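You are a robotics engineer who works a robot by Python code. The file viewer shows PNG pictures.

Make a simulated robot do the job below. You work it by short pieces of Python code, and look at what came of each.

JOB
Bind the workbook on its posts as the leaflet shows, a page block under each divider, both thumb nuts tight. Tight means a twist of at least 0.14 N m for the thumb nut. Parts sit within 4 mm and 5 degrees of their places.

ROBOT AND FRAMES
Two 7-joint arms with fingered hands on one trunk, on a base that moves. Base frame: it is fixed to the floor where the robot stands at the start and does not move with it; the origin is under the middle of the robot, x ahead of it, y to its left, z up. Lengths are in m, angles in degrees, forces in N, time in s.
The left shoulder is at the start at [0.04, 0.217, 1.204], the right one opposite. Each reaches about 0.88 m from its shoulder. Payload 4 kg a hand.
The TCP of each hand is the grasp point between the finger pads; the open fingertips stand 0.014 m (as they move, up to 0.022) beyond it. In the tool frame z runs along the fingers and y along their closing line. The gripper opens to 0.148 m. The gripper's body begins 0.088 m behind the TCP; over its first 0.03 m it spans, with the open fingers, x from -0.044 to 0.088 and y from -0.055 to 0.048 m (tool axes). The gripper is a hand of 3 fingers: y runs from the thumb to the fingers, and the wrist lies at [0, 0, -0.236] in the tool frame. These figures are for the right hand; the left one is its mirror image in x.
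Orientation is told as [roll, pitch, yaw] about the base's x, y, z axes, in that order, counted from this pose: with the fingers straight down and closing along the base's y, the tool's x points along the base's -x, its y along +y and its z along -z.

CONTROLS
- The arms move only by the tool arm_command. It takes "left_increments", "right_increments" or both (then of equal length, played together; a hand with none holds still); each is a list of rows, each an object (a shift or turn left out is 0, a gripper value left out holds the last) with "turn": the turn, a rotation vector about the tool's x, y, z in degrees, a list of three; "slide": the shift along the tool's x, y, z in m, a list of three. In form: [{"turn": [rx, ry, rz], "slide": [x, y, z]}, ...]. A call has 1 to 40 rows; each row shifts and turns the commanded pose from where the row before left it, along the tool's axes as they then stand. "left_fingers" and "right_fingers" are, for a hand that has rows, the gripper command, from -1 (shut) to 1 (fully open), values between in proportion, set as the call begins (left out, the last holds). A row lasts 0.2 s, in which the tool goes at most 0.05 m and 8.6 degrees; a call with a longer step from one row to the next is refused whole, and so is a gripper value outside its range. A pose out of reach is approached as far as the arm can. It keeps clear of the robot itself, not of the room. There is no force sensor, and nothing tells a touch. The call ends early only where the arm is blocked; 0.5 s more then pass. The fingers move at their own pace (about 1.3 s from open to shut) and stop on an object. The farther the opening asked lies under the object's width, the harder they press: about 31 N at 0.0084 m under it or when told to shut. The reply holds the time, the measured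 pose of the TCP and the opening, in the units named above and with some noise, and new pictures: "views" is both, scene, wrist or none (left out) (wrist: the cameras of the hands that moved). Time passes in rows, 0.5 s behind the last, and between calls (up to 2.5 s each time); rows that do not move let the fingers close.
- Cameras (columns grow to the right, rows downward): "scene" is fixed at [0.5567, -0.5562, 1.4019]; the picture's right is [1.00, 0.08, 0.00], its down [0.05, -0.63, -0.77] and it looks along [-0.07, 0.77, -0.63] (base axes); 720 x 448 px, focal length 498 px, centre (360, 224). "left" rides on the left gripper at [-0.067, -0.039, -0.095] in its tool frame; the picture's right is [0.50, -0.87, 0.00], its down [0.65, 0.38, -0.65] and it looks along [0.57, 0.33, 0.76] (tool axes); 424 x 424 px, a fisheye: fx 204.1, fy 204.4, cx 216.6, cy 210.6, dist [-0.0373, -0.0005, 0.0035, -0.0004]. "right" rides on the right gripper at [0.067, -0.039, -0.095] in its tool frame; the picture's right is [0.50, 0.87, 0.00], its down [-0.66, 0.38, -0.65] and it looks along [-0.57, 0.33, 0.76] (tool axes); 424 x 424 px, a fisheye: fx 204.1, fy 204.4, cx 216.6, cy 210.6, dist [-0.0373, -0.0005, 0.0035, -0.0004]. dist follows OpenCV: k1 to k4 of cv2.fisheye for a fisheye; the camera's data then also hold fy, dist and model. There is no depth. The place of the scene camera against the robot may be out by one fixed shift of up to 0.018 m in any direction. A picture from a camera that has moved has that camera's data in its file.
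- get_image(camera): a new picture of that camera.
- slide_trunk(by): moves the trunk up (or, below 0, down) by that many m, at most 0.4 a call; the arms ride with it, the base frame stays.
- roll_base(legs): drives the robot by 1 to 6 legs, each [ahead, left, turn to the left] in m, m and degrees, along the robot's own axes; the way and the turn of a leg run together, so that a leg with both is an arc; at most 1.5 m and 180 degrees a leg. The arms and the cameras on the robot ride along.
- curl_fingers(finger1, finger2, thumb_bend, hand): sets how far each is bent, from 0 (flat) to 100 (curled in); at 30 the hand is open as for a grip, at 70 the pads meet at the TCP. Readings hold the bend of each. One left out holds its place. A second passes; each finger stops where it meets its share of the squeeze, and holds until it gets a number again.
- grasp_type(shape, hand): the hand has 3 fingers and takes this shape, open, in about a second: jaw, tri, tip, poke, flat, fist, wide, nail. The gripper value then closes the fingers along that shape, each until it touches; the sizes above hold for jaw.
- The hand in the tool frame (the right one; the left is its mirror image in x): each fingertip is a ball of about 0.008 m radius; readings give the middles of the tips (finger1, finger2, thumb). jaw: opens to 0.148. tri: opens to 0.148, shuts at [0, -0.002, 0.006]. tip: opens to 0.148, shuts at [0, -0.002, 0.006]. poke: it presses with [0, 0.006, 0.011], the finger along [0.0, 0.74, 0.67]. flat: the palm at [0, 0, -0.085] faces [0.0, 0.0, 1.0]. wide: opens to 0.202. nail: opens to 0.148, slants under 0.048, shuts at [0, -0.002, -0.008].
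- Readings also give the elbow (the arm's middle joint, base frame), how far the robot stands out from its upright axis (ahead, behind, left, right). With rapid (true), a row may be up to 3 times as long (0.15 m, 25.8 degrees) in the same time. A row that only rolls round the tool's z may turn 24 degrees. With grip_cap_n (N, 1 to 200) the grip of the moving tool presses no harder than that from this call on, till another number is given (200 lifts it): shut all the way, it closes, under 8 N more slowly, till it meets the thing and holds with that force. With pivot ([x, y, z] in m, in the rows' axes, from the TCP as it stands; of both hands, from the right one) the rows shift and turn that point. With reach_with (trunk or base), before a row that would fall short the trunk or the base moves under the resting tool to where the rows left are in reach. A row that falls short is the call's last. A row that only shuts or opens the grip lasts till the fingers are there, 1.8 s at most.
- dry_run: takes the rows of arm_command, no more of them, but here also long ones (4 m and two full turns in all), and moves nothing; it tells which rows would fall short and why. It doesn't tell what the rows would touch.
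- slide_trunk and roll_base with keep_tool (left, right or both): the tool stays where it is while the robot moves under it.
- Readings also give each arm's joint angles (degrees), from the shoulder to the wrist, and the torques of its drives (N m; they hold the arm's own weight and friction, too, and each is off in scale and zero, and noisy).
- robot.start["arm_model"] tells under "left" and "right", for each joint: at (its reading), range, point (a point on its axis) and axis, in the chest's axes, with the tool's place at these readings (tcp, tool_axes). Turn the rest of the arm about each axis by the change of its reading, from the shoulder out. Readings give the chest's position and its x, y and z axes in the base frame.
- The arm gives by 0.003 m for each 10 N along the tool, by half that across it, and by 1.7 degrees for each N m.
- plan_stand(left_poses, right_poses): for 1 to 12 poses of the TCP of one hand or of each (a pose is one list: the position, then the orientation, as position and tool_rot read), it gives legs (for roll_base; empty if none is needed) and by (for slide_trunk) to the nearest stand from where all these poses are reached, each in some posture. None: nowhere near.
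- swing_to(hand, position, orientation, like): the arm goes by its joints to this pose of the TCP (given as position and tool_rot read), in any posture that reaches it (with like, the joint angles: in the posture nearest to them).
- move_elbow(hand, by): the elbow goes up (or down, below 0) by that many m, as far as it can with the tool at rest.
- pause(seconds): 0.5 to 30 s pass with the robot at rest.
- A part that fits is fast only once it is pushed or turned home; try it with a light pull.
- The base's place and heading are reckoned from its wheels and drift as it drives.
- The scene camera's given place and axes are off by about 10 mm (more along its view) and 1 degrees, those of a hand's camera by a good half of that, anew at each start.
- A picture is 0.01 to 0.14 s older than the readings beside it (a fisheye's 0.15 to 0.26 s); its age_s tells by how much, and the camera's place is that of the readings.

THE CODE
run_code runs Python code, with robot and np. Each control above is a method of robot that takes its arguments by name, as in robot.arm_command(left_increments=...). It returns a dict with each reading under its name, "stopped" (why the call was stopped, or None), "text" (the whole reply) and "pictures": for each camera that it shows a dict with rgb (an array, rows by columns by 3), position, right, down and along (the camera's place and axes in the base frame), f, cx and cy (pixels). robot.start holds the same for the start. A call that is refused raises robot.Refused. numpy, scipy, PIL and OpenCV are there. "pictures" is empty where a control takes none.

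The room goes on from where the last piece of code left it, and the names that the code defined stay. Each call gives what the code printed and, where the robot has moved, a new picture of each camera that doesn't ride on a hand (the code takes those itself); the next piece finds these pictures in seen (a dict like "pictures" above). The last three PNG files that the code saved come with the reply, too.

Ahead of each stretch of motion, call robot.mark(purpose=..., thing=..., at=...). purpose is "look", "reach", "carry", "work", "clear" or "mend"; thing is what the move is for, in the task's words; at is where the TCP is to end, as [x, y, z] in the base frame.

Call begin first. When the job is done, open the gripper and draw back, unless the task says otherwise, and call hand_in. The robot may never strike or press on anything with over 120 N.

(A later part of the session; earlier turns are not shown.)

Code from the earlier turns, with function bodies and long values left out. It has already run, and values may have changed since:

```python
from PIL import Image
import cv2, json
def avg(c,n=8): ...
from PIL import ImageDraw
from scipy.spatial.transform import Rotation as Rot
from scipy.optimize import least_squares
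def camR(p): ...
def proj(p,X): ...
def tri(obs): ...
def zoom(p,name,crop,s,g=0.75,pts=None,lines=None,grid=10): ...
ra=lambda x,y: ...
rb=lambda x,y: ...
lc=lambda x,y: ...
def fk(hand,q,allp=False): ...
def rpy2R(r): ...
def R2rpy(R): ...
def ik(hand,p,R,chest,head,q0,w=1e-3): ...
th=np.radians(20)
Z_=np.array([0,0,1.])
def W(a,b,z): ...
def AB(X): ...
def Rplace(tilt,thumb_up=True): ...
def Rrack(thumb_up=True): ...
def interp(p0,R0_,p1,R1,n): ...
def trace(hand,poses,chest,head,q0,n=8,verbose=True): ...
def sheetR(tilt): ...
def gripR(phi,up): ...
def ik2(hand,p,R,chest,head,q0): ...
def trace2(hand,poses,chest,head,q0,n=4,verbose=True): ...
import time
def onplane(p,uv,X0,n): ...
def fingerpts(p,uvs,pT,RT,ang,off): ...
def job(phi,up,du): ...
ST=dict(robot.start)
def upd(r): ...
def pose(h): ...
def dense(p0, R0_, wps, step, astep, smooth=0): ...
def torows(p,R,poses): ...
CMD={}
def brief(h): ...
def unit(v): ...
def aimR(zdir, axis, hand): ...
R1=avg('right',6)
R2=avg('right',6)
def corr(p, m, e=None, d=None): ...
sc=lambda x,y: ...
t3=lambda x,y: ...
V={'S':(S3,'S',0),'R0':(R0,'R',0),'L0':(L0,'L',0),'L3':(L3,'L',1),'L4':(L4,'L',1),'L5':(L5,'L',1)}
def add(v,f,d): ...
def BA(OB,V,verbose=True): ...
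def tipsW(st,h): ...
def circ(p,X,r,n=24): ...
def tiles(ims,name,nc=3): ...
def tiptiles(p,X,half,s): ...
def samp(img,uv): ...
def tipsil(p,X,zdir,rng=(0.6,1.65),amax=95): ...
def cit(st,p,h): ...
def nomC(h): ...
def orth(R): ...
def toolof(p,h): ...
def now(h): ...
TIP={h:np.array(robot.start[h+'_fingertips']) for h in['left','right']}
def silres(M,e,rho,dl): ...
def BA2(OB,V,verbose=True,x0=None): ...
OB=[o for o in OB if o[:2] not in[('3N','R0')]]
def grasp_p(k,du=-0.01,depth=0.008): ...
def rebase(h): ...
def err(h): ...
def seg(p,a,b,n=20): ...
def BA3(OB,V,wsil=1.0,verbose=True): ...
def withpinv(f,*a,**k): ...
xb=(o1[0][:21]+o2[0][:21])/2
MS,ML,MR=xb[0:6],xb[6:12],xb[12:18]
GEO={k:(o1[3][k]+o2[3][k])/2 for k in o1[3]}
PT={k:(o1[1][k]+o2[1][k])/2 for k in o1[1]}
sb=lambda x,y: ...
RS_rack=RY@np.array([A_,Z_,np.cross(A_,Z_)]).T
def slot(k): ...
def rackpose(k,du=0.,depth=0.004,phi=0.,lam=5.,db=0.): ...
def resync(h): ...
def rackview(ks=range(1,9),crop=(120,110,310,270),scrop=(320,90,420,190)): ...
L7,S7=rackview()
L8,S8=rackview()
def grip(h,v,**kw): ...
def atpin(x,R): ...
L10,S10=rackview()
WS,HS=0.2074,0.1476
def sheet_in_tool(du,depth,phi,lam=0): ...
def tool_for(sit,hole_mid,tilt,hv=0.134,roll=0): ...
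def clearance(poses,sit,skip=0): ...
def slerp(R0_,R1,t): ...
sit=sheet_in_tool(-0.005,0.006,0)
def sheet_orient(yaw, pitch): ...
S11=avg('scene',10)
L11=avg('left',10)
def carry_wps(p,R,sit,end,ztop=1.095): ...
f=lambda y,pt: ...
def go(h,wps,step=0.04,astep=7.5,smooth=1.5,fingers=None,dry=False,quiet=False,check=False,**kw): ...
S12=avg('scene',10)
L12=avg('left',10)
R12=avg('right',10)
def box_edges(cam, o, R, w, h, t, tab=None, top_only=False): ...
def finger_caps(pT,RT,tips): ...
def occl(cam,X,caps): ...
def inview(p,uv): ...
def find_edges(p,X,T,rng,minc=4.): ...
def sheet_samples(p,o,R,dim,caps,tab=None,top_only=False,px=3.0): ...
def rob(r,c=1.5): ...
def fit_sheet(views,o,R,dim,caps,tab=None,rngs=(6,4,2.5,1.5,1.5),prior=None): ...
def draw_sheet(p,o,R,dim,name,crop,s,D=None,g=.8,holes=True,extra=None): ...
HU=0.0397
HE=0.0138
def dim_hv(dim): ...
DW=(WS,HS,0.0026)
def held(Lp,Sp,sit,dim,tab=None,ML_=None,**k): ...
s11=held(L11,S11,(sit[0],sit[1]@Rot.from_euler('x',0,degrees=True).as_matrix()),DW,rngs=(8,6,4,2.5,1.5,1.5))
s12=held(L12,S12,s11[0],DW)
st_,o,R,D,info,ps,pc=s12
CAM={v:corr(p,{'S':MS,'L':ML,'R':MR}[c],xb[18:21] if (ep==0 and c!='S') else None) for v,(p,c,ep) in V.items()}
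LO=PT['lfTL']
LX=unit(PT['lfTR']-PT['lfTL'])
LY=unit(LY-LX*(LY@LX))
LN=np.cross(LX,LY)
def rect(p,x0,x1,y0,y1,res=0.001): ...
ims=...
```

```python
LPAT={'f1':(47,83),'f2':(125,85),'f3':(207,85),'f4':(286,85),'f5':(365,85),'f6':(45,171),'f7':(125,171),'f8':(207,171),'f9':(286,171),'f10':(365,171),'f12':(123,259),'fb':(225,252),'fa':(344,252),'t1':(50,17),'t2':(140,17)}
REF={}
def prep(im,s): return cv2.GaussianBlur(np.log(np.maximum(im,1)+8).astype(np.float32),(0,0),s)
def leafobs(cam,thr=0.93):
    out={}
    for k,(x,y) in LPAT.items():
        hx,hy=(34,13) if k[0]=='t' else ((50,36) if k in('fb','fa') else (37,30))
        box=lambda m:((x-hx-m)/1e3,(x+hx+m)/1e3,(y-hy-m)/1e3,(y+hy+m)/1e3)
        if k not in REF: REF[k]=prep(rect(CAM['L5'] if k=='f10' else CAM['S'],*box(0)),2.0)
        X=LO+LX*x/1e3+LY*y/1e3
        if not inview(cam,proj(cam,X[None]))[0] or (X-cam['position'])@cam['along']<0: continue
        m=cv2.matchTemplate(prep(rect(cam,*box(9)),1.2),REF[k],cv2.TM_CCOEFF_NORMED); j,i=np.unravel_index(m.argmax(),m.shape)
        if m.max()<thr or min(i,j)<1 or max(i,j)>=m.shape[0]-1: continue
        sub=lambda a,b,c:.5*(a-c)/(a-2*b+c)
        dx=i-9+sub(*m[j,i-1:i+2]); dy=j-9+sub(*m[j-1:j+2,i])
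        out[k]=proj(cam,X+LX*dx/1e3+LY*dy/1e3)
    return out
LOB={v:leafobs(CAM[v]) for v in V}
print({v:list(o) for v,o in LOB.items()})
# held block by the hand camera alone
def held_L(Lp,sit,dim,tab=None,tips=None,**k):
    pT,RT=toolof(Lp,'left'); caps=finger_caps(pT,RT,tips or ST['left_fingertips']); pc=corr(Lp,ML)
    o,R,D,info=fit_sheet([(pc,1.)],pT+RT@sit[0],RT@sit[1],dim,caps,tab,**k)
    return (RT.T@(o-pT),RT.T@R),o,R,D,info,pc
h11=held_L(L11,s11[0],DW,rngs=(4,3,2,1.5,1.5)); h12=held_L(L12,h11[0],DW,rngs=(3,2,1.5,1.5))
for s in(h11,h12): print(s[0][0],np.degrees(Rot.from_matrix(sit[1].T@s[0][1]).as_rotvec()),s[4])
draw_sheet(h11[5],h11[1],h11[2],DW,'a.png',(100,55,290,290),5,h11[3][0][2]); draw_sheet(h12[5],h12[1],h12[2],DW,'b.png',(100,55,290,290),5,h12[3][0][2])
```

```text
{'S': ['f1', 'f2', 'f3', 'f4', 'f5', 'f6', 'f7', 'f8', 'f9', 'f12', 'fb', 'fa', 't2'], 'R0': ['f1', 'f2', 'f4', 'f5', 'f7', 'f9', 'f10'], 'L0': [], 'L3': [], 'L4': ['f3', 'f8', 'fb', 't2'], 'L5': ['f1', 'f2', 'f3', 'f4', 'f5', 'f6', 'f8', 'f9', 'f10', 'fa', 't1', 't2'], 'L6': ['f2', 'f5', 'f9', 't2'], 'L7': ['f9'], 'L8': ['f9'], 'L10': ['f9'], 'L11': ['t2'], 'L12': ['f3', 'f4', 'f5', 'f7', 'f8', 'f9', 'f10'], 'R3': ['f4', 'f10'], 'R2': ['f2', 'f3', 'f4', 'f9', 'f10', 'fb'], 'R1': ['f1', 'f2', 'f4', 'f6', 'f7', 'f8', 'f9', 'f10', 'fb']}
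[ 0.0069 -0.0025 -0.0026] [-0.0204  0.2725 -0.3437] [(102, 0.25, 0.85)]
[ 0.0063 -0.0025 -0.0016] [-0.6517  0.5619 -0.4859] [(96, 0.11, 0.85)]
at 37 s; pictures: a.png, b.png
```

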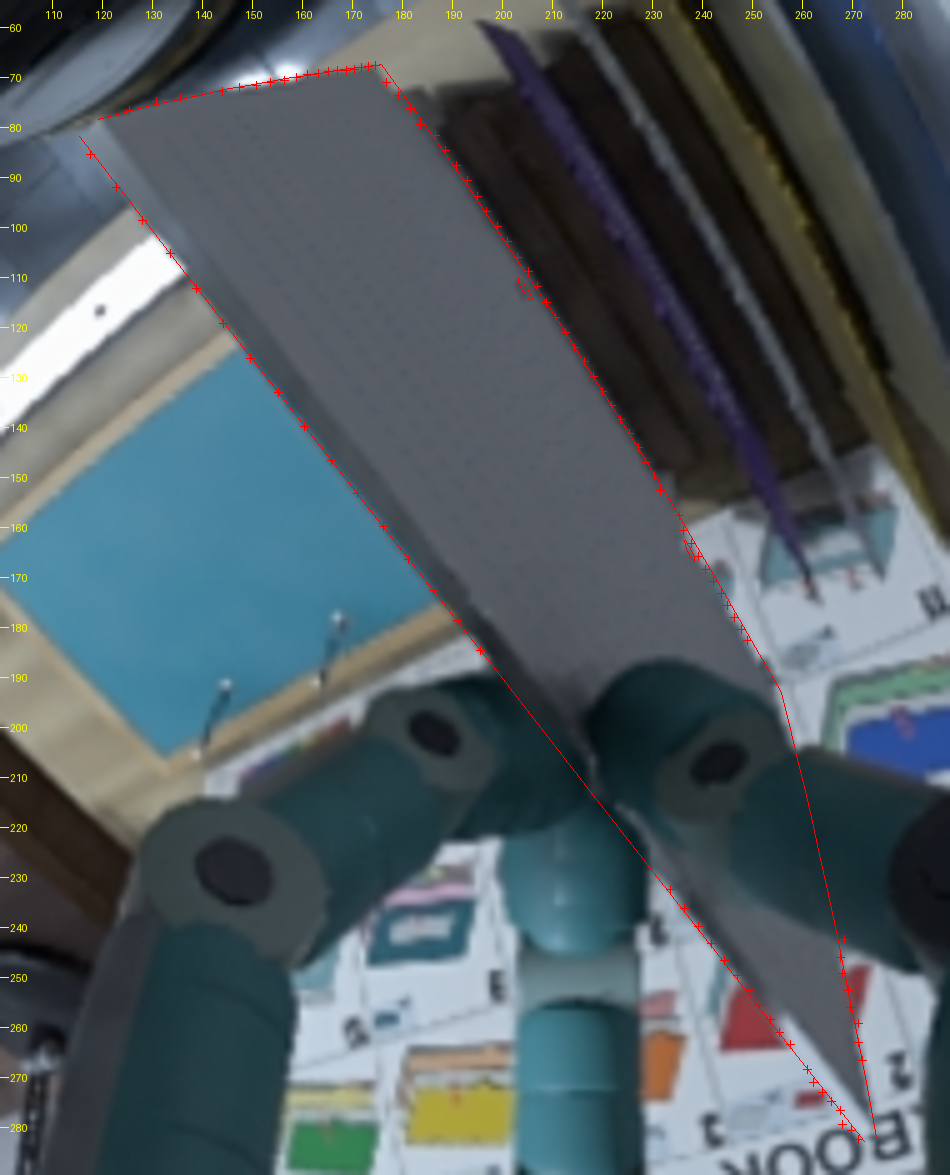

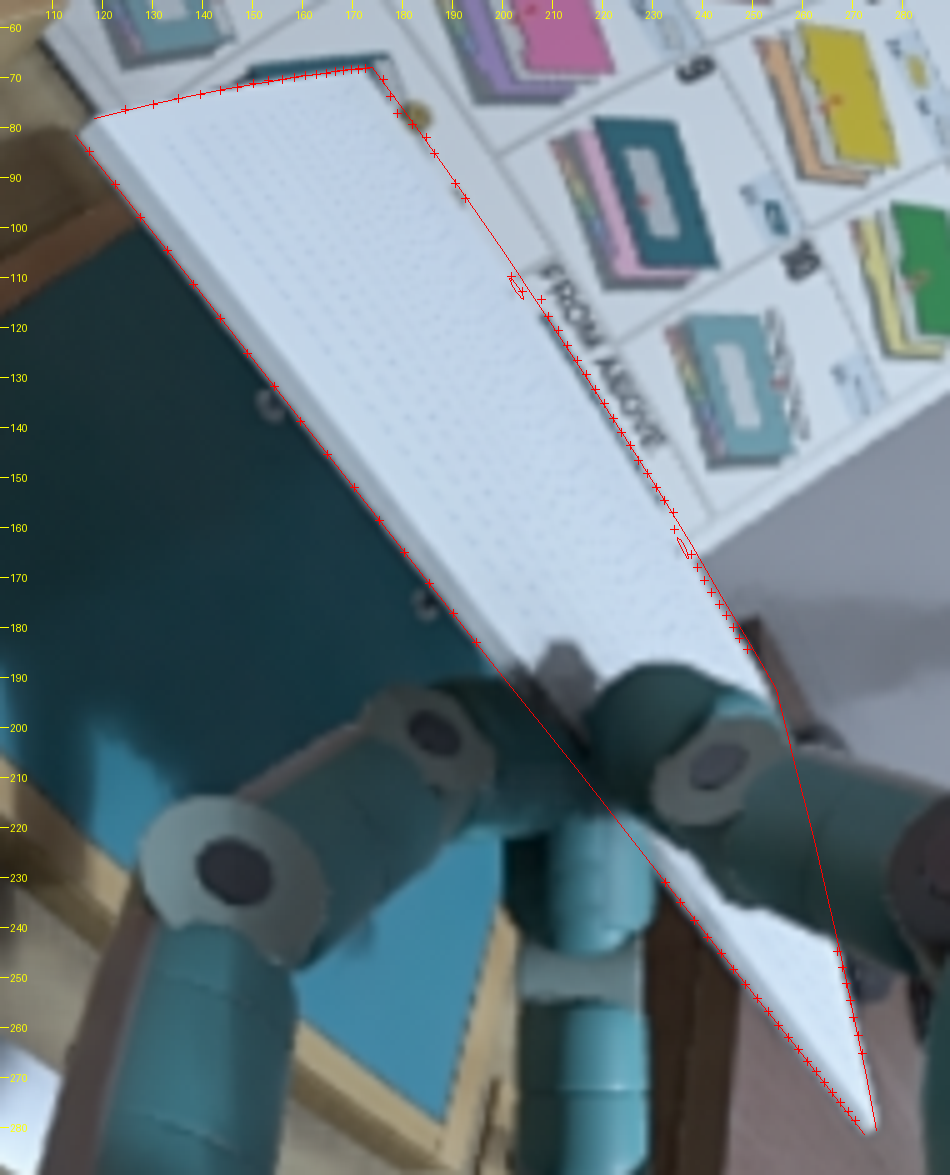

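```python
def occl_rect(cam,X,o,R,w,h,mg=0.003,up=0.):
    C=R.T@(cam-o); Y=(X-o)@R; t=C[2]/(C[2]-Y[:,2]+1e-12); Q=C+(Y-C)*t[:,None]
    return (t>0)&(t<1)&(np.abs(Q[:,0])<w/2+mg)&(Q[:,1]<mg+up)&(Q[:,1]>-h-mg)
def occl_rack(cam,X,ks=range(1,16)):
    m=np.zeros(len(X),bool)
    for k in ks: m|=occl_rect(cam,X,slot(k),RS_rack,WS,HS+.01,.005,.016 if k==1 else 0)
    return m
VT={'R0':TIP['right'],'R1':TIP['right'],'R2':TIP['right'],'R3':TIP['right'],'L0':TIP['left'],'L3':TIP['left'],'L4':TIP['left'],'L5':TIP['left'],
    'L6':[[-0.0143,0.008,0.006],[0.0145,0.0079,0.0061],[0.0003,-0.0176,0.0059]],'L7':[[-0.011,0.0054,0.0044],[0.0112,0.0065,0.0048],[0.0007,-0.0115,0.0066]]}
VT['L8']=VT['L7']
for v in('L10','L11','L12'): VT[v]=ST['left_fingertips']
add('L12',t3,{'bhL':(214.5,762),'pLb':(462,406),'pRb':(556,526),'cNL':(165,469),'cNR':(566,838),'bFL':(90,595),'bNL':(45,660),'bFR':(522,926),'bNR':(511,971),'lfTR':(953,347),'w1':(592,920)})
add('L11',lambda x,y:np.array([100+x/5-.5,55+y/5-.5]),{'pLb':(338,620),'pRb':(225,686),'pLt':(319,686),'pRt':(198,758),'bhL':(99,311)})
add('L11',t3,{'bhR':(296,411),'nut1':(929,543),'nut2':(963,467),'w1':(252,504),'w2':(271,538)})
add('R3',lambda x,y:np.array([150+x/7-.5,130+y/7-.5]),{'1F':(457,852),'w1':(615,222),'w2':(483,216)})
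OB=[o for o in OB if o[:2] not in[('6F','L6'),('cNR','L6'),('1F','L3'),('1N','L6')]]
def GBA(V,OB,LOB,HELD,g0,x21,iters=(2.5,1.5,1.2)):
    from collections import Counter
    cnt=Counter(k for k,_,_ in OB); sk=[k for k in g0 if k!='tab']; s0=np.array([g0[k] for k in sk])
    def frames(g):
        fr=lambda a,b,z,y:(W(a,b,z),Rot.from_rotvec([0,0,y+th]).as_matrix())
        return fr(g['ra'],g['rb'],g['rz'],g['ryaw']),fr(g['ca'],g['cb'],g['cz'],g['cyaw']),fr(g['ba'],g['bb'],g['bz'],g['byaw'])
    def model(g):
        o={}; F1,F2,F3=frames(g); f=lambda F,*x:F[0]+F[1]@np.array(x)
        for k in range(1,16):
            w=(g['Wc'] if k==10 else g['Ws'])/2; dz=g['Hc']-g['Hs'] if k==10 else 0; y=(k-3)*g['pitch']
            o[f'{k}N']=f(F1,-w,y,dz); o[f'{k}F']=f(F1,w,y,dz)
        o['1BN']=f(F1,-g['Ws']/2,-2*g['pitch'],-g['Hs'])
        h=g['Hc']/2; w=g['Wc']/2
        o.update(cNL=f(F2,-h,w,0),cFL=f(F2,h,w,0),cFR=f(F2,h,-w,0),cNR=f(F2,-h,-w,0),pLb=f(F2,g['pa'],g['pb'],0),pRb=f(F2,g['pa'],-g['pb'],0),pLt=f(F2,g['pa'],g['pb'],g['pz']),pRt=f(F2,g['pa'],-g['pb'],g['pz']))
        h=g['bw']/2; w=g['bl']/2
        o.update(bNL=f(F3,-h,w,0),bFL=f(F3,h,w,0),bFR=f(F3,h,-w,0),bNR=f(F3,-h,-w,0),bhL=f(F3,0,g['pb'],0),bhR=f(F3,0,-g['pb'],0))
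        return o
    mk=model(g0); free=[k for k in cnt if cnt[k]>=2 and k not in mk]; ob=[o for o in OB if o[0] in free or o[0] in mk]
    X0=np.array([PT[k] if k in PT else tri([(CAM[v],uv) for kk,v,uv in ob if kk==k])[0] for k in free])
    lk=[k for k in LPAT if sum(k in LOB[v] for v in V)>=2]
    vs=list(V); nv=len(vs); hs=list(HELD)
    sig=np.r_[[.015]*3,[.012]*3,[.005]*3,[.009]*3,[.005]*3,[.009]*3,.005,.005,.008,np.tile([.0006]*3+[.002]*3,nv)]
    n0=len(sig); n1=n0+len(sk); n2=n1+X0.size; n3=n2+3+2*len(lk)
    x=np.r_[x21,np.zeros(6*nv),s0,X0.ravel(),np.zeros(3+2*len(lk)),np.zeros(6*len(hs))]
    def cams(x):
        M={'S':x[0:6],'L':x[6:12],'R':x[12:18]}
        return {v:corr(V[v][0],M[V[v][1]],x[18:21] if V[v][2]==0 and V[v][1]!='S' else None,x[21+6*i:27+6*i]*(V[v][1]!='S')) for i,v in enumerate(vs)}
    def pts(x):
        g=dict(zip(sk,x[n0:n1])); o=model(g); o.update(zip(free,x[n1:n2].reshape(-1,3))); l=x[n2:n3]
        for i,k in enumerate(lk):
            a,b=np.array(LPAT[k])/1e3+l[3+2*i:5+2*i]; o[k]=LO+LX*a+LY*b+LN*(l[0]+l[1]*(a-.2)+l[2]*(b-.15))
        return g,o
    def hpose(x,C,i):
        v=hs[i]; o,R=HELD[v][0]; d=x[n3+6*i:n3+6*i+6]; Rc=camR(C[v])
        return C[v]['position']+Rc@(o+d[:3]),Rc@R@Rot.from_rotvec(d[3:]).as_matrix()
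    obs={v:[(k,uv,.6) for k,vv,uv in ob if vv==v]+[(k,uv,.2) for k,uv in LOB[v].items() if k in lk] for v in vs}
    ED=[('cNL','cFL'),('cFL','cFR'),('cFR','cNR'),('cNR','cNL'),('bNL','bFL'),('bFL','bFR'),('bFR','bNR'),('bNR','bNL')]
    for rng in iters:
        C=cams(x); g,o=pts(x); E=[]; H=[]
        for v in vs:
            if v in('L0','L10','R2','R3'): continue
            p=C[v]; caps=finger_caps(*toolof(V[v][0],'left' if v[0]=='L' else 'right'),VT[v]) if v!='S' else []
            for a,b in ED:
                if a[0]=='b' and v=='S' and (a,b) in[('bFR','bNR'),('bNR','bNL')]: continue
                t=np.linspace(.08,.92,14 if np.linalg.norm(o[a]-o[b])>.05 else 3); X=o[a]+np.outer(t,o[b]-o[a])
                m=~occl(p['position'],X,caps)&~occl_rack(p['position'],X,[1,2,3,4])&((X-p['position'])@p['along']>0)
                if v in HELD: m&=~occl_rect(p['position'],X,*hpose(x,C,hs.index(v)),WS,HS,.004)
                if m.sum()<2: continue
                q,n,ok,_=find_edges(p,X[m],np.tile(unit(o[b]-o[a]),(m.sum(),1)),rng,6)
                if ok.sum()>=2: E.append((v,a,b,t[m][ok],q[ok],n[ok]))
        for i,v in enumerate(hs):
            oo,RR=hpose(x,C,i); caps=finger_caps(*toolof(V[v][0],'left'),VT[v]); dim=(g['Ws'],g['Hs'],HELD[v][2])
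            for cv_,p in[(v,C[v]),('S',dict(C['S'],rgb=HELD[v][1]['rgb']))]:
                Xl,Tl=sheet_samples(p,oo,RR,dim,caps,px=6); q,n,ok,gr=find_edges(p,oo+Xl@RR.T,Tl@RR.T,rng+(1.5 if cv_=='S' and rng>2 else 0),6)
                H.append((i,cv_,Xl[ok]/[dim[0],dim[1],1],q[ok],n[ok]))
        def parts(x):
            C=cams(x); g,o=pts(x); r=[]
            for v in vs:
                if obs[v]: r.append(('p'+v,((proj(C[v],np.array([o[k] for k,_,_ in obs[v]]))-np.array([u for _,u,_ in obs[v]]))/np.array([s for _,_,s in obs[v]])[:,None]).ravel()))
            for v,a,b,t,q,n in E: r.append(('e'+v,((proj(C[v],o[a]+np.outer(t,o[b]-o[a]))-q)*n).sum(1)/.5))
            for i,cv_,Xn,q,n in H:
                oo,RR=hpose(x,C,i); r.append((f'h{hs[i]}{cv_}',((proj(C[cv_],oo+(Xn*[g['Ws'],g['Hs'],1])@RR.T)-q)*n).sum(1)/.5))
            return r
        f=lambda x:np.r_[rob(np.concatenate([b for _,b in parts(x)]),1.8),x[:n0]/sig]
        s=least_squares(f,x,x_scale=0.01,max_nfev=7); x=s.x
    r={}
    for k,b in parts(x): r.setdefault(k,[]).extend(b)
    print({k:(len(b),round(float(np.median(np.abs(b))),2)) for k,b in r.items()})
    g,o=pts(x); C=cams(x)
    print('S',x[:6],'L',x[6:12],'R',x[12:18],'e',x[18:21]); print({k:round(float(v),4) for k,v in g.items()})
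    for i,v in enumerate(vs): print(v,(AB(x[21+6*i:24+6*i])*1000).round(1),(AB(x[24+6*i:27+6*i])*1000).round(1))
    return x,g,o,C,[hpose(x,C,i) for i in range(len(hs))]
incam=lambda h:(camR(h[5]).T@(h[1]-h[5]['position']),camR(h[5]).T@h[2])
HELD={'L11':(incam(h11),S11,.0026),'L12':(incam(h12),S12,.0026)}
t0=time.time(); gx,gg,gP,gC,gH=GBA(V,OB,LOB,HELD,GEO,xb); print(time.time()-t0)
```

```text
{'pS': (122, 0.21), 'pR0': (68, 0.29), 'pL0': (38, 0.3), 'pL3': (38, 0.33), 'pL4': (46, 0.43), 'pL5': (80, 0.28), 'pL6': (56, 0.6), 'pL7': (2, 0.91), 'pL8': (2, 0.27), 'pL10': (2, 0.24), 'pL11': (22, 0.23), 'pL12': (36, 0.35), 'pR3': (10, 0.38), 'pR2': (12, 0.31), 'pR1': (18, 0.24), 'eS': (73, 0.27), 'eR0': (90, 0.19), 'eL3': (59, 0.27), 'eL4': (14, 0.17), 'eL5': (57, 0.21), 'eL6': (48, 0.21), 'eL7': (49, 0.17), 'eL8': (41, 0.11), 'eL11': (69, 0.22), 'eL12': (48, 0.25), 'eR1': (90, 0.22), 'hL11L11': (66, 0.42), 'hL11S': (58, 0.27), 'hL12L12': (70, 0.3), 'hL12S': (52, 0.38)}
S [-0.0095  0.0197 -0.0187  0.0015  0.0059 -0.017 ] L [-0.0015 -0.0071 -0.0064 -0.0103  0.0035 -0.0026] R [-0.0023  0.0023  0.0072 -0.0017  0.0015 -0.0002] e [-0.0004 -0.0016 -0.0028]
{'ra': 0.5514, 'rb': 0.0299, 'rz': 0.9148, 'ryaw': 0.0149, 'pitch': 0.0225, 'Ws': 0.2091, 'Hs': 0.1485, 'Wc': 0.2167, 'Hc': 0.1563, 'ca': 0.5791, 'cb': -0.2015, 'cz': 0.7796, 'cyaw': 0.0126, 'pa': 0.0614, 'pb': 0.0398, 'pz': 0.0528, 'ba': 0.4468, 'bb': -0.2029, 'bz': 0.7748, 'byaw': 0.0137, 'bl': 0.1988, 'bw': 0.0223}
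S [-0.  0. -0.] [ 0. -0. -0.]
R0 [ 0.2 -0.7  0. ] [-2.7 -0.8 -0.5]
L0 [0.2 0.4 0. ] [ 1.2 -0.5 -0.4]
L3 [-0.  -0.2  0.1] [-0.3 -0.3 -0.5]
L4 [-0.3 -0.5  0.4] [ 0.4  0.4 -0.2]
L5 [-0.3  0.5  0.2] [-1.8 -0.5  6.3]
L6 [0.4 0.1 0.5] [-0.5  0.2 -3.4]
L7 [ 0.9 -0.6  0.2] [-1.3 -4.3 -0.1]
L8 [-0.   0.1 -0.3] [1.  0.9 0.1]
L10 [-0.2 -0.  -0.3] [ 0.8  1.2 -0.5]
L11 [-0.3 -0.1 -0.6] [ 0.2  0.8 -0.8]
L12 [0.3 0.4 0.2] [ 1.3 -0.7  0.7]
R3 [-0.3  0.2 -0. ] [0.6 0.6 1.6]
R2 [-0.2  0.   0.2] [ 0.4 -1.5  1. ]
R1 [-0.1  0.3 -0.5] [ 1.2  3.2 -0.5]
21.08854842185974
at 37 s; pictures: none, as the robot has not moved
```

```python
xb=gx[:21].copy(); MS,ML,MR=xb[0:6],xb[6:12],xb[12:18]
RACK0=dict(GEO); GEO=dict(gg); PT=dict(gP); CAM=dict(gC)
WS,HS=0.2093,0.1483; DW=(WS,HS,.0026); HU=0.0399
def rect_plane(p,o,R,u0,u1,v0,v1,z,res=0.0002,g=.8):
    vv,uu=np.mgrid[v1:v0:-res,u0:u1:res]; X=o+np.stack([uu,vv,0*uu+z],-1)@R.T; uv=proj(p,X).astype(np.float32)
    im=cv2.remap(np.asarray(p['rgb'],np.float32),uv[...,0],uv[...,1],cv2.INTER_CUBIC)
    im=Image.fromarray(np.clip(255*(np.maximum(im,0)/255)**g,0,255).astype(np.uint8)); d=ImageDraw.Draw(im)
    return im,d,lambda u,v:((u-u0)/res,(v1-v)/res)
ims=[]
for (o,R),Sx,z in[(gH[0],S11,.0013),(gH[1],S12,-.0013)]:
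    im,d,f2=rect_plane(dict(gC['S'],rgb=Sx['rgb']),o,R,-.06,.06,-HS-.004,-HS+.026,z,.0001)
    d.line([f2(-.06,-HS),f2(.06,-HS)],fill='red')
    for u in(-HU,HU): d.ellipse([f2(u-.003,-HS+.012+.003),f2(u+.003,-HS+.012-.003)],outline='red')
    ims.append(im)
tiles(ims,'a.png',1)
POST=np.array([PT['pLt'],PT['pRt']]); PM=POST.mean(0); print(AB(POST))
ps=gC['S']; zoom(ps,'b.png',(435,238,485,308),16,0.9,pts=proj(ps,np.array([PT[k] for k in['pLt','pRt','pLb','pRb']])))
for i,Lp in enumerate([L11,L12]):
    pT,RT=toolof(Lp,'left'); print(RT.T@(gH[i][0]-pT),np.degrees(Rot.from_matrix(sit[1].T@RT.T@gH[i][1]).as_rotvec()))
zoom(gC['R0'],'c.png',(155,200,215,240),16,0.9,pts=proj(gC['R0'],np.array([PT[k] for k in['pLt','pRt','pLb','pRb']])))
```

```text
[[ 0.6401 -0.1608  0.8325]
 [ 0.6411 -0.2405  0.8325]]
[ 0.0058 -0.0011  0.0018] [ 0.2696  0.3609 -0.4141]
[ 0.0054 -0.0023  0.0006] [-1.3678  0.5204 -0.8199]
at 37 s; pictures: a.png, b.png, c.png
```

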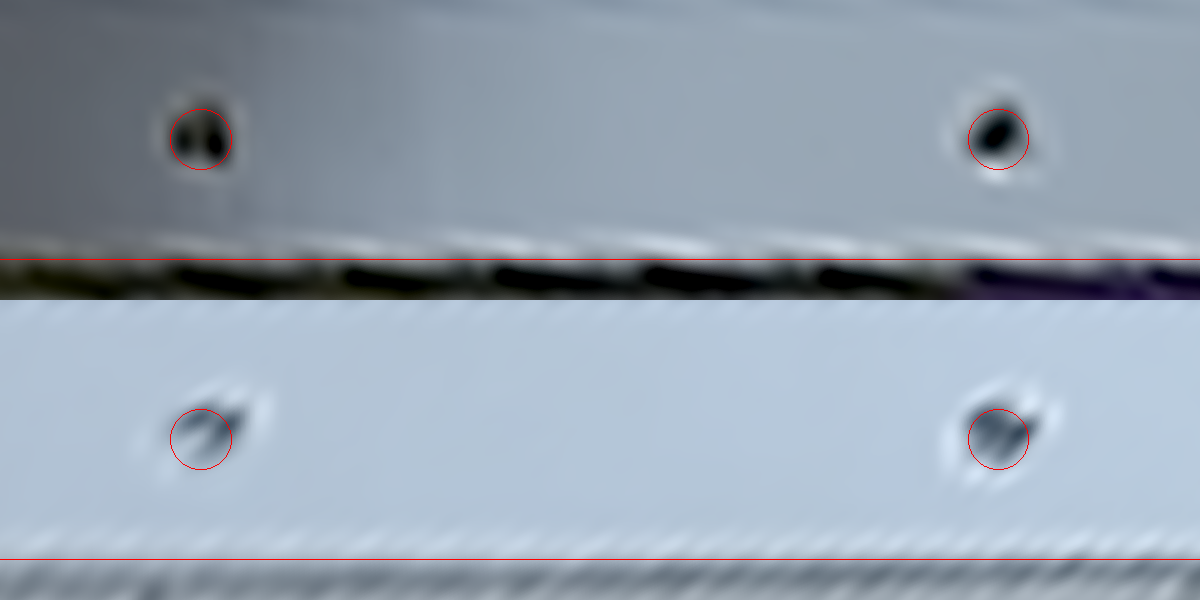

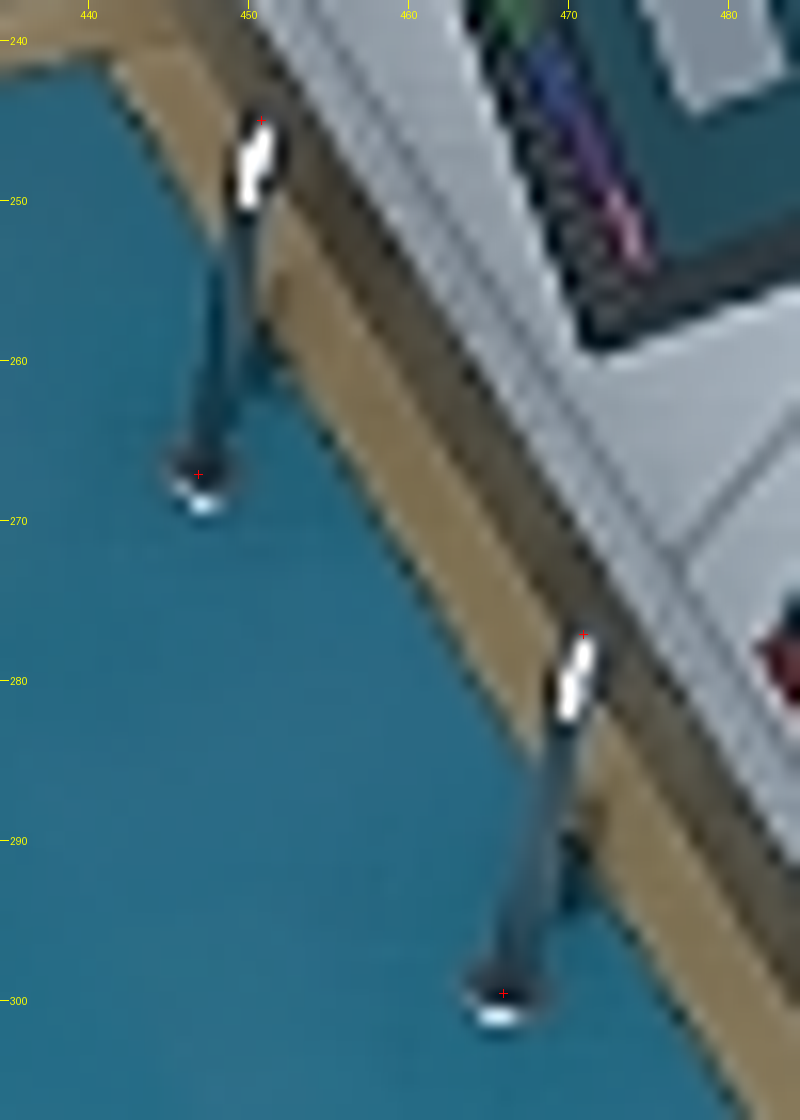

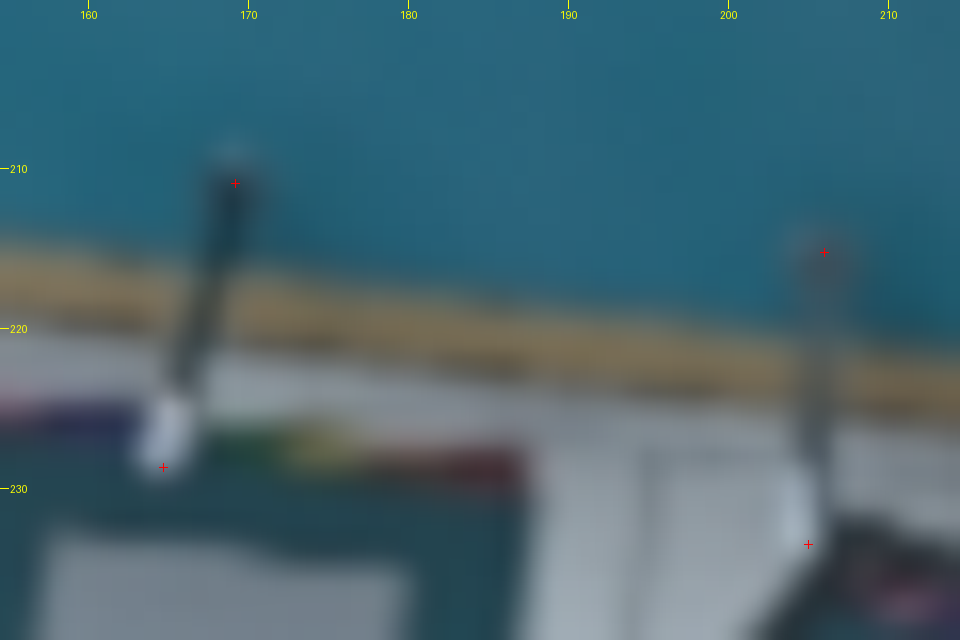

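```python
HE=0.0122
TY=Rot.from_rotvec([0,0,GEO['cyaw']]).as_matrix()
def settle(h='left'):
    last=None
    for i in range(30):
        c=robot.get_image(camera=h)['pictures'][h]['position']
        if last is not None and np.linalg.norm(c-last)<1e-6: return
        last=c
BAR_THERE=True
def refine_cam(Lp,caps,sheet=None,cam='L',verbose=False):
    M={'L':ML,'R':MR}[cam]; p=corr(Lp,M); lo=leafobs(p); d=np.zeros(6)
    for rng in(2.,1.2):
        p=corr(Lp,M,None,d); E=[]
        if BAR_THERE:
            for a,b in[('bNL','bFL'),('bFL','bFR'),('bFR','bNR'),('bNR','bNL')]:
                t=np.linspace(.08,.92,14 if np.linalg.norm(PT[a]-PT[b])>.05 else 3); X=PT[a]+np.outer(t,PT[b]-PT[a])
                m=~occl(p['position'],X,caps)&((X-p['position'])@p['along']>0)
                if sheet is not None: m&=~occl_rect(p['position'],X,*sheet,WS,HS,.005)
                if m.sum()<2: continue
                q,n,ok,_=find_edges(p,X[m],np.tile(unit(PT[b]-PT[a]),(m.sum(),1)),rng,8); E.append((X[m][ok],q[ok],n[ok]))
        ks=[k for k in lo if k in PT]
        def f(d):
            c=corr(Lp,M,None,d); r=[((proj(c,X)-q)*n).sum(1)/.6 for X,q,n in E if len(X)]
            if ks: r.append(((proj(c,np.array([PT[k] for k in ks]))-np.array([lo[k] for k in ks]))/.2).ravel())
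            return np.r_[rob(np.concatenate(r),1.8) if r else [],d[:3]/.0006,d[3:]/.0025]
        d=least_squares(f,d,x_scale=.01).x
    if verbose: print('  cam fix',len(ks),sum(len(e[0]) for e in E),(AB(d[:3])*1000).round(1),(AB(d[3:])*1000).round(1))
    return corr(Lp,M,None,d)
def holes_of(o,R,dim): return o+np.array([[-HU,-(dim[1]-dim_hv(dim)),0],[HU,-(dim[1]-dim_hv(dim)),0]])@R.T
def measure(sit,dim,tab=None,show=True,rngs=(3,2,1.5,1.2),n=6):
    settle(); Lp=avg('left',n); Sp=avg('scene',n); pT,RT=toolof(Lp,'left'); caps=finger_caps(pT,RT,ST['left_fingertips'])
    o,R=pT+RT@sit[0],RT@sit[1]
    pc=refine_cam(Lp,caps,(o,R),verbose=True); ps=corr(Sp,MS)
    oS,RS_,D,iS=fit_sheet([(ps,1.)],o,R,dim,caps,tab,rngs=(5,3,2,1.2))
    o,R,D,info=fit_sheet([(ps,1.),(pc,1.)],o,R,dim,caps,tab,rngs=rngs)
    H=holes_of(o,R,dim); e=AB(H-POST)*1000; s=(RT.T@(o-pT),RT.T@R)
    print('  holes-tips mm',e.round(1).tolist(),'fit',info,'tilt',round(np.degrees(np.arcsin(R[2,1])),1),'in hand',(s[0]*1000).round(1))
    print('  scene-only px diff',(proj(ps,holes_of(oS,RS_,dim))-proj(ps,H)).round(2).tolist(),iS)
    if show:
        ex=[proj(ps,np.array([x,x-Z_*.052])) for x in POST]
        tiles([draw_sheet(ps,o,R,dim,None,(350,205,510,330),5,None,extra=ex),draw_sheet(pc,o,R,dim,None,(60,20,330,320),3,None)],'a.png',2)
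    global LAST; LAST=dict(L=Lp,S=Sp,pc=pc,ps=ps,o=o,R=R,pT=pT,RT=RT,D=D,dim=dim)
    return s,o,R,H
def retarget(o,R,dim,hole_mid,tilt):
    # commanded pose that takes the measured sheet to the wanted place
    Rs=TY@sheetR(tilt); dR=Rs@R.T; H=holes_of(o,R,dim).mean(0); p,Rc=CMD['left']; pT=LAST['pT']
    return p+(hole_mid+dR@(pT-H)-pT),dR@Rc
pT,RT=toolof(L12,'left'); sit=(RT.T@(gH[1][0]-pT),RT.T@gH[1][1])
sit,o,R,H=measure(sit,DW)
go('left',[retarget(o,R,DW,PM+Z_*0.007,8)],step=0.012,astep=3,smooth=2)
sit,o,R,H=measure(sit,DW)
```

```text
cam fix 7 18 [0.1 0.4 0.1] [ 0.6 -1.1  0.8]
  holes-tips mm [[-21.3, -1.7, 33.5], [-20.8, -1.8, 34.5]] fit [(103, 0.2, 1.0), (107, 0.15, 0.99)] tilt 11.7 in hand [ 5.5 -2.2  0.7]
  scene-only px diff [[0.14, 0.12], [-0.03, 0.18]] [(103, 0.09, 1.0)]
t 38.4 left ab [ 0.5041 -0.1956  0.856 ] gap 0.004 q [6.3, 12.9, -45.4, 84.1, -64.4, -50.0, -69.3] elbow [ 0.07 -0.02  0.96] chest z 1.3196 stopped None | err mm [-1.2 -2.3  1.1] deg [-0.2   0.45  0.25]
  cam fix 6 17 [-0.8  0.2  0.8] [ 0.3 -2.1 -1.2]
  holes-tips mm [[-1.8, 1.3, 6.7], [-1.2, 1.2, 6.7]] fit [(106, 0.14, 0.87), (107, 0.09, 0.99)] tilt 7.9 in hand [ 6.  -3.1 -0.7]
  scene-only px diff [[0.1, 0.08], [0.08, 0.11]] [(106, 0.11, 1.0)]
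at 38 s; pictures: scene, a.png
```

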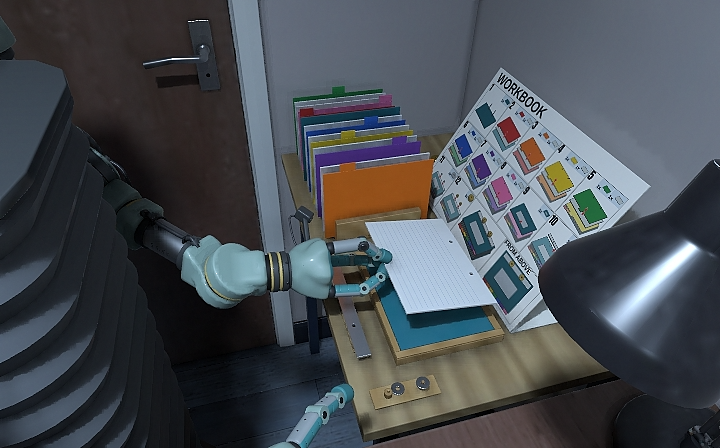

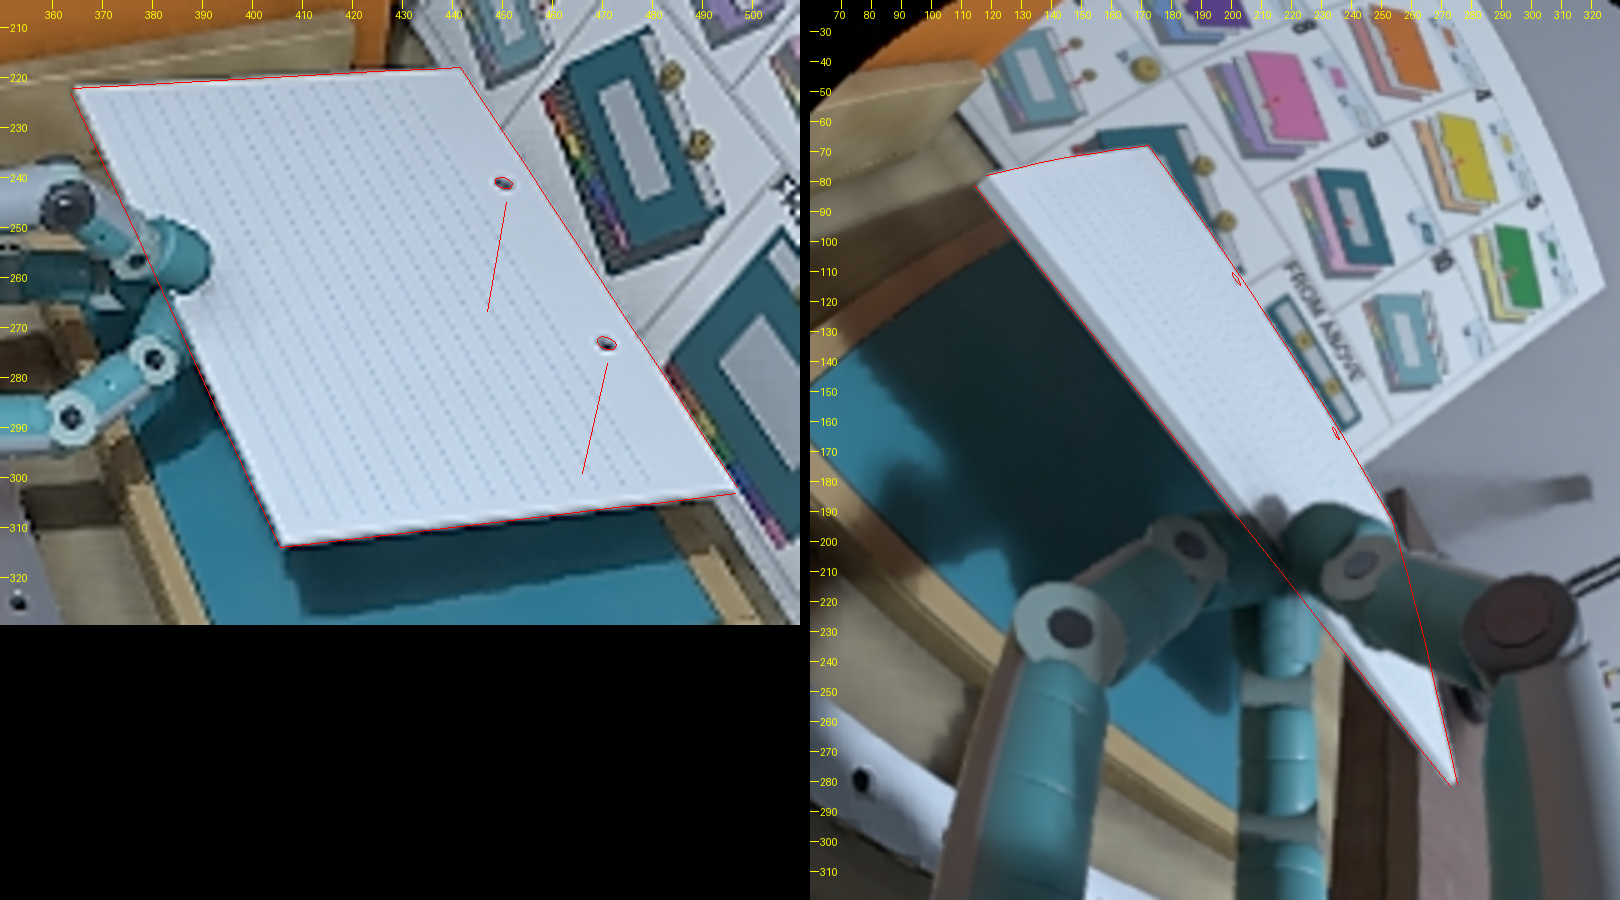

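```python
old=LAST['pT'].copy()
sit,o,R,H=measure(sit,DW); print((LAST['pT']-old)*1000)
r=robot.get_image(camera='left'); print(r['taken'],r['pictures']['left']['age_s'])
```

```text
cam fix 6 17 [-0.8  0.2  0.8] [ 0.3 -2.1 -1.2]
  holes-tips mm [[-1.8, 1.3, 6.7], [-1.2, 1.2, 6.7]] fit [(106, 0.14, 0.87), (107, 0.09, 0.99)] tilt 7.9 in hand [ 6.  -3.1 -0.7]
  scene-only px diff [[0.1, 0.09], [0.08, 0.12]] [(106, 0.11, 1.0)]
[0. 0. 0.]
 0.212
at 38 s; pictures: a.png
```

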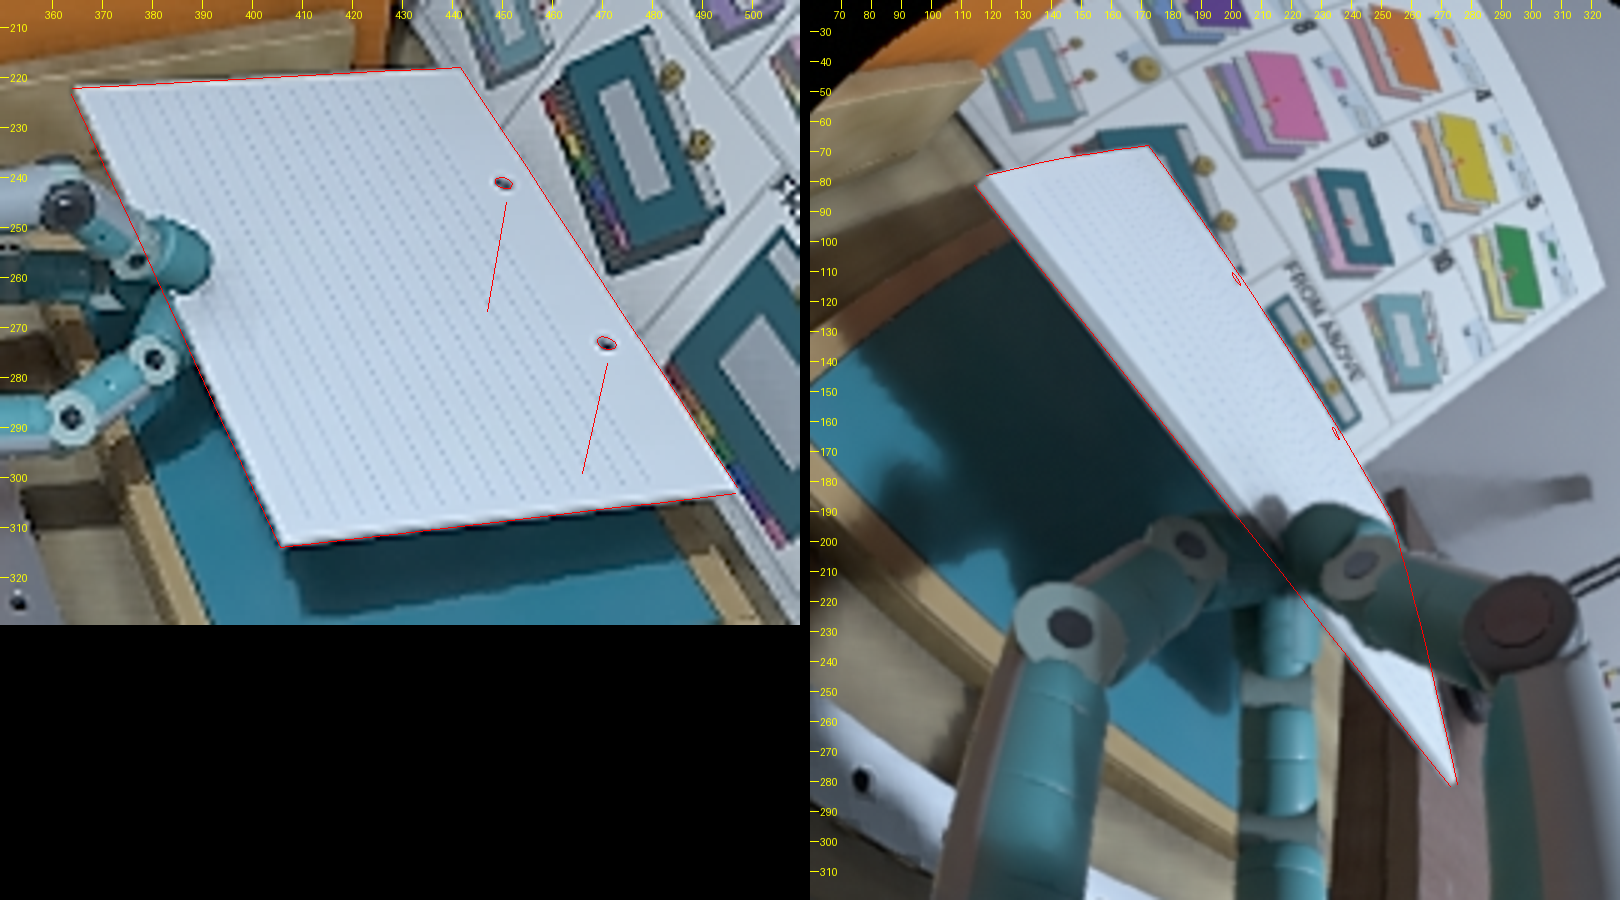

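```python
robot.mark(purpose='carry',thing='first page block down the posts',at=W(.505,-.197,.815).tolist())
go('left',[retarget(o,R,DW,PM+Z_*0.0035,8),retarget(o,R,DW,PM-Z_*0.009,8)],step=0.004,astep=3,smooth=1)
sit2,o,R,H=measure(sit,DW)
print(ST['left_joint torques'],np.degrees(Rot.from_matrix(sit[1].T@sit2[1]).as_rotvec()))
zoom(LAST['ps'],'b.png',(430,225,495,300),12,1.0); zoom(LAST['pc'],'c.png',(180,85,260,185),10,1.3)
```

```text
t 39.7 left ab [ 0.5063 -0.1941  0.8401] gap 0.004 q [8.0, 13.1, -47.9, 79.3, -67.6, -50.9, -62.4] elbow [ 0.08 -0.02  0.97] chest z 1.32 stopped None | err mm [-0.6 -0.5  0.7] deg [-0.32  0.09  0.3 ]
  cam fix 6 15 [-0.2  0.1  0.5] [ 1. -1. -1.]
  holes-tips mm [[0.8, 0.4, -8.4], [0.7, 0.3, -8.3]] fit [(107, 0.11, 0.89), (105, 0.1, 0.99)] tilt 7.7 in hand [ 6.1 -2.6 -0.2]
  scene-only px diff [[0.03, -0.02], [-0.02, -0.01]] [(107, 0.08, 1.0)]
[8.5, -2.17, 3.69, 5.2, -1.1, -0.46, -0.01] [-0.1231 -0.0846 -0.0439]
at 40 s; pictures: scene, a.png, b.png, c.png
```

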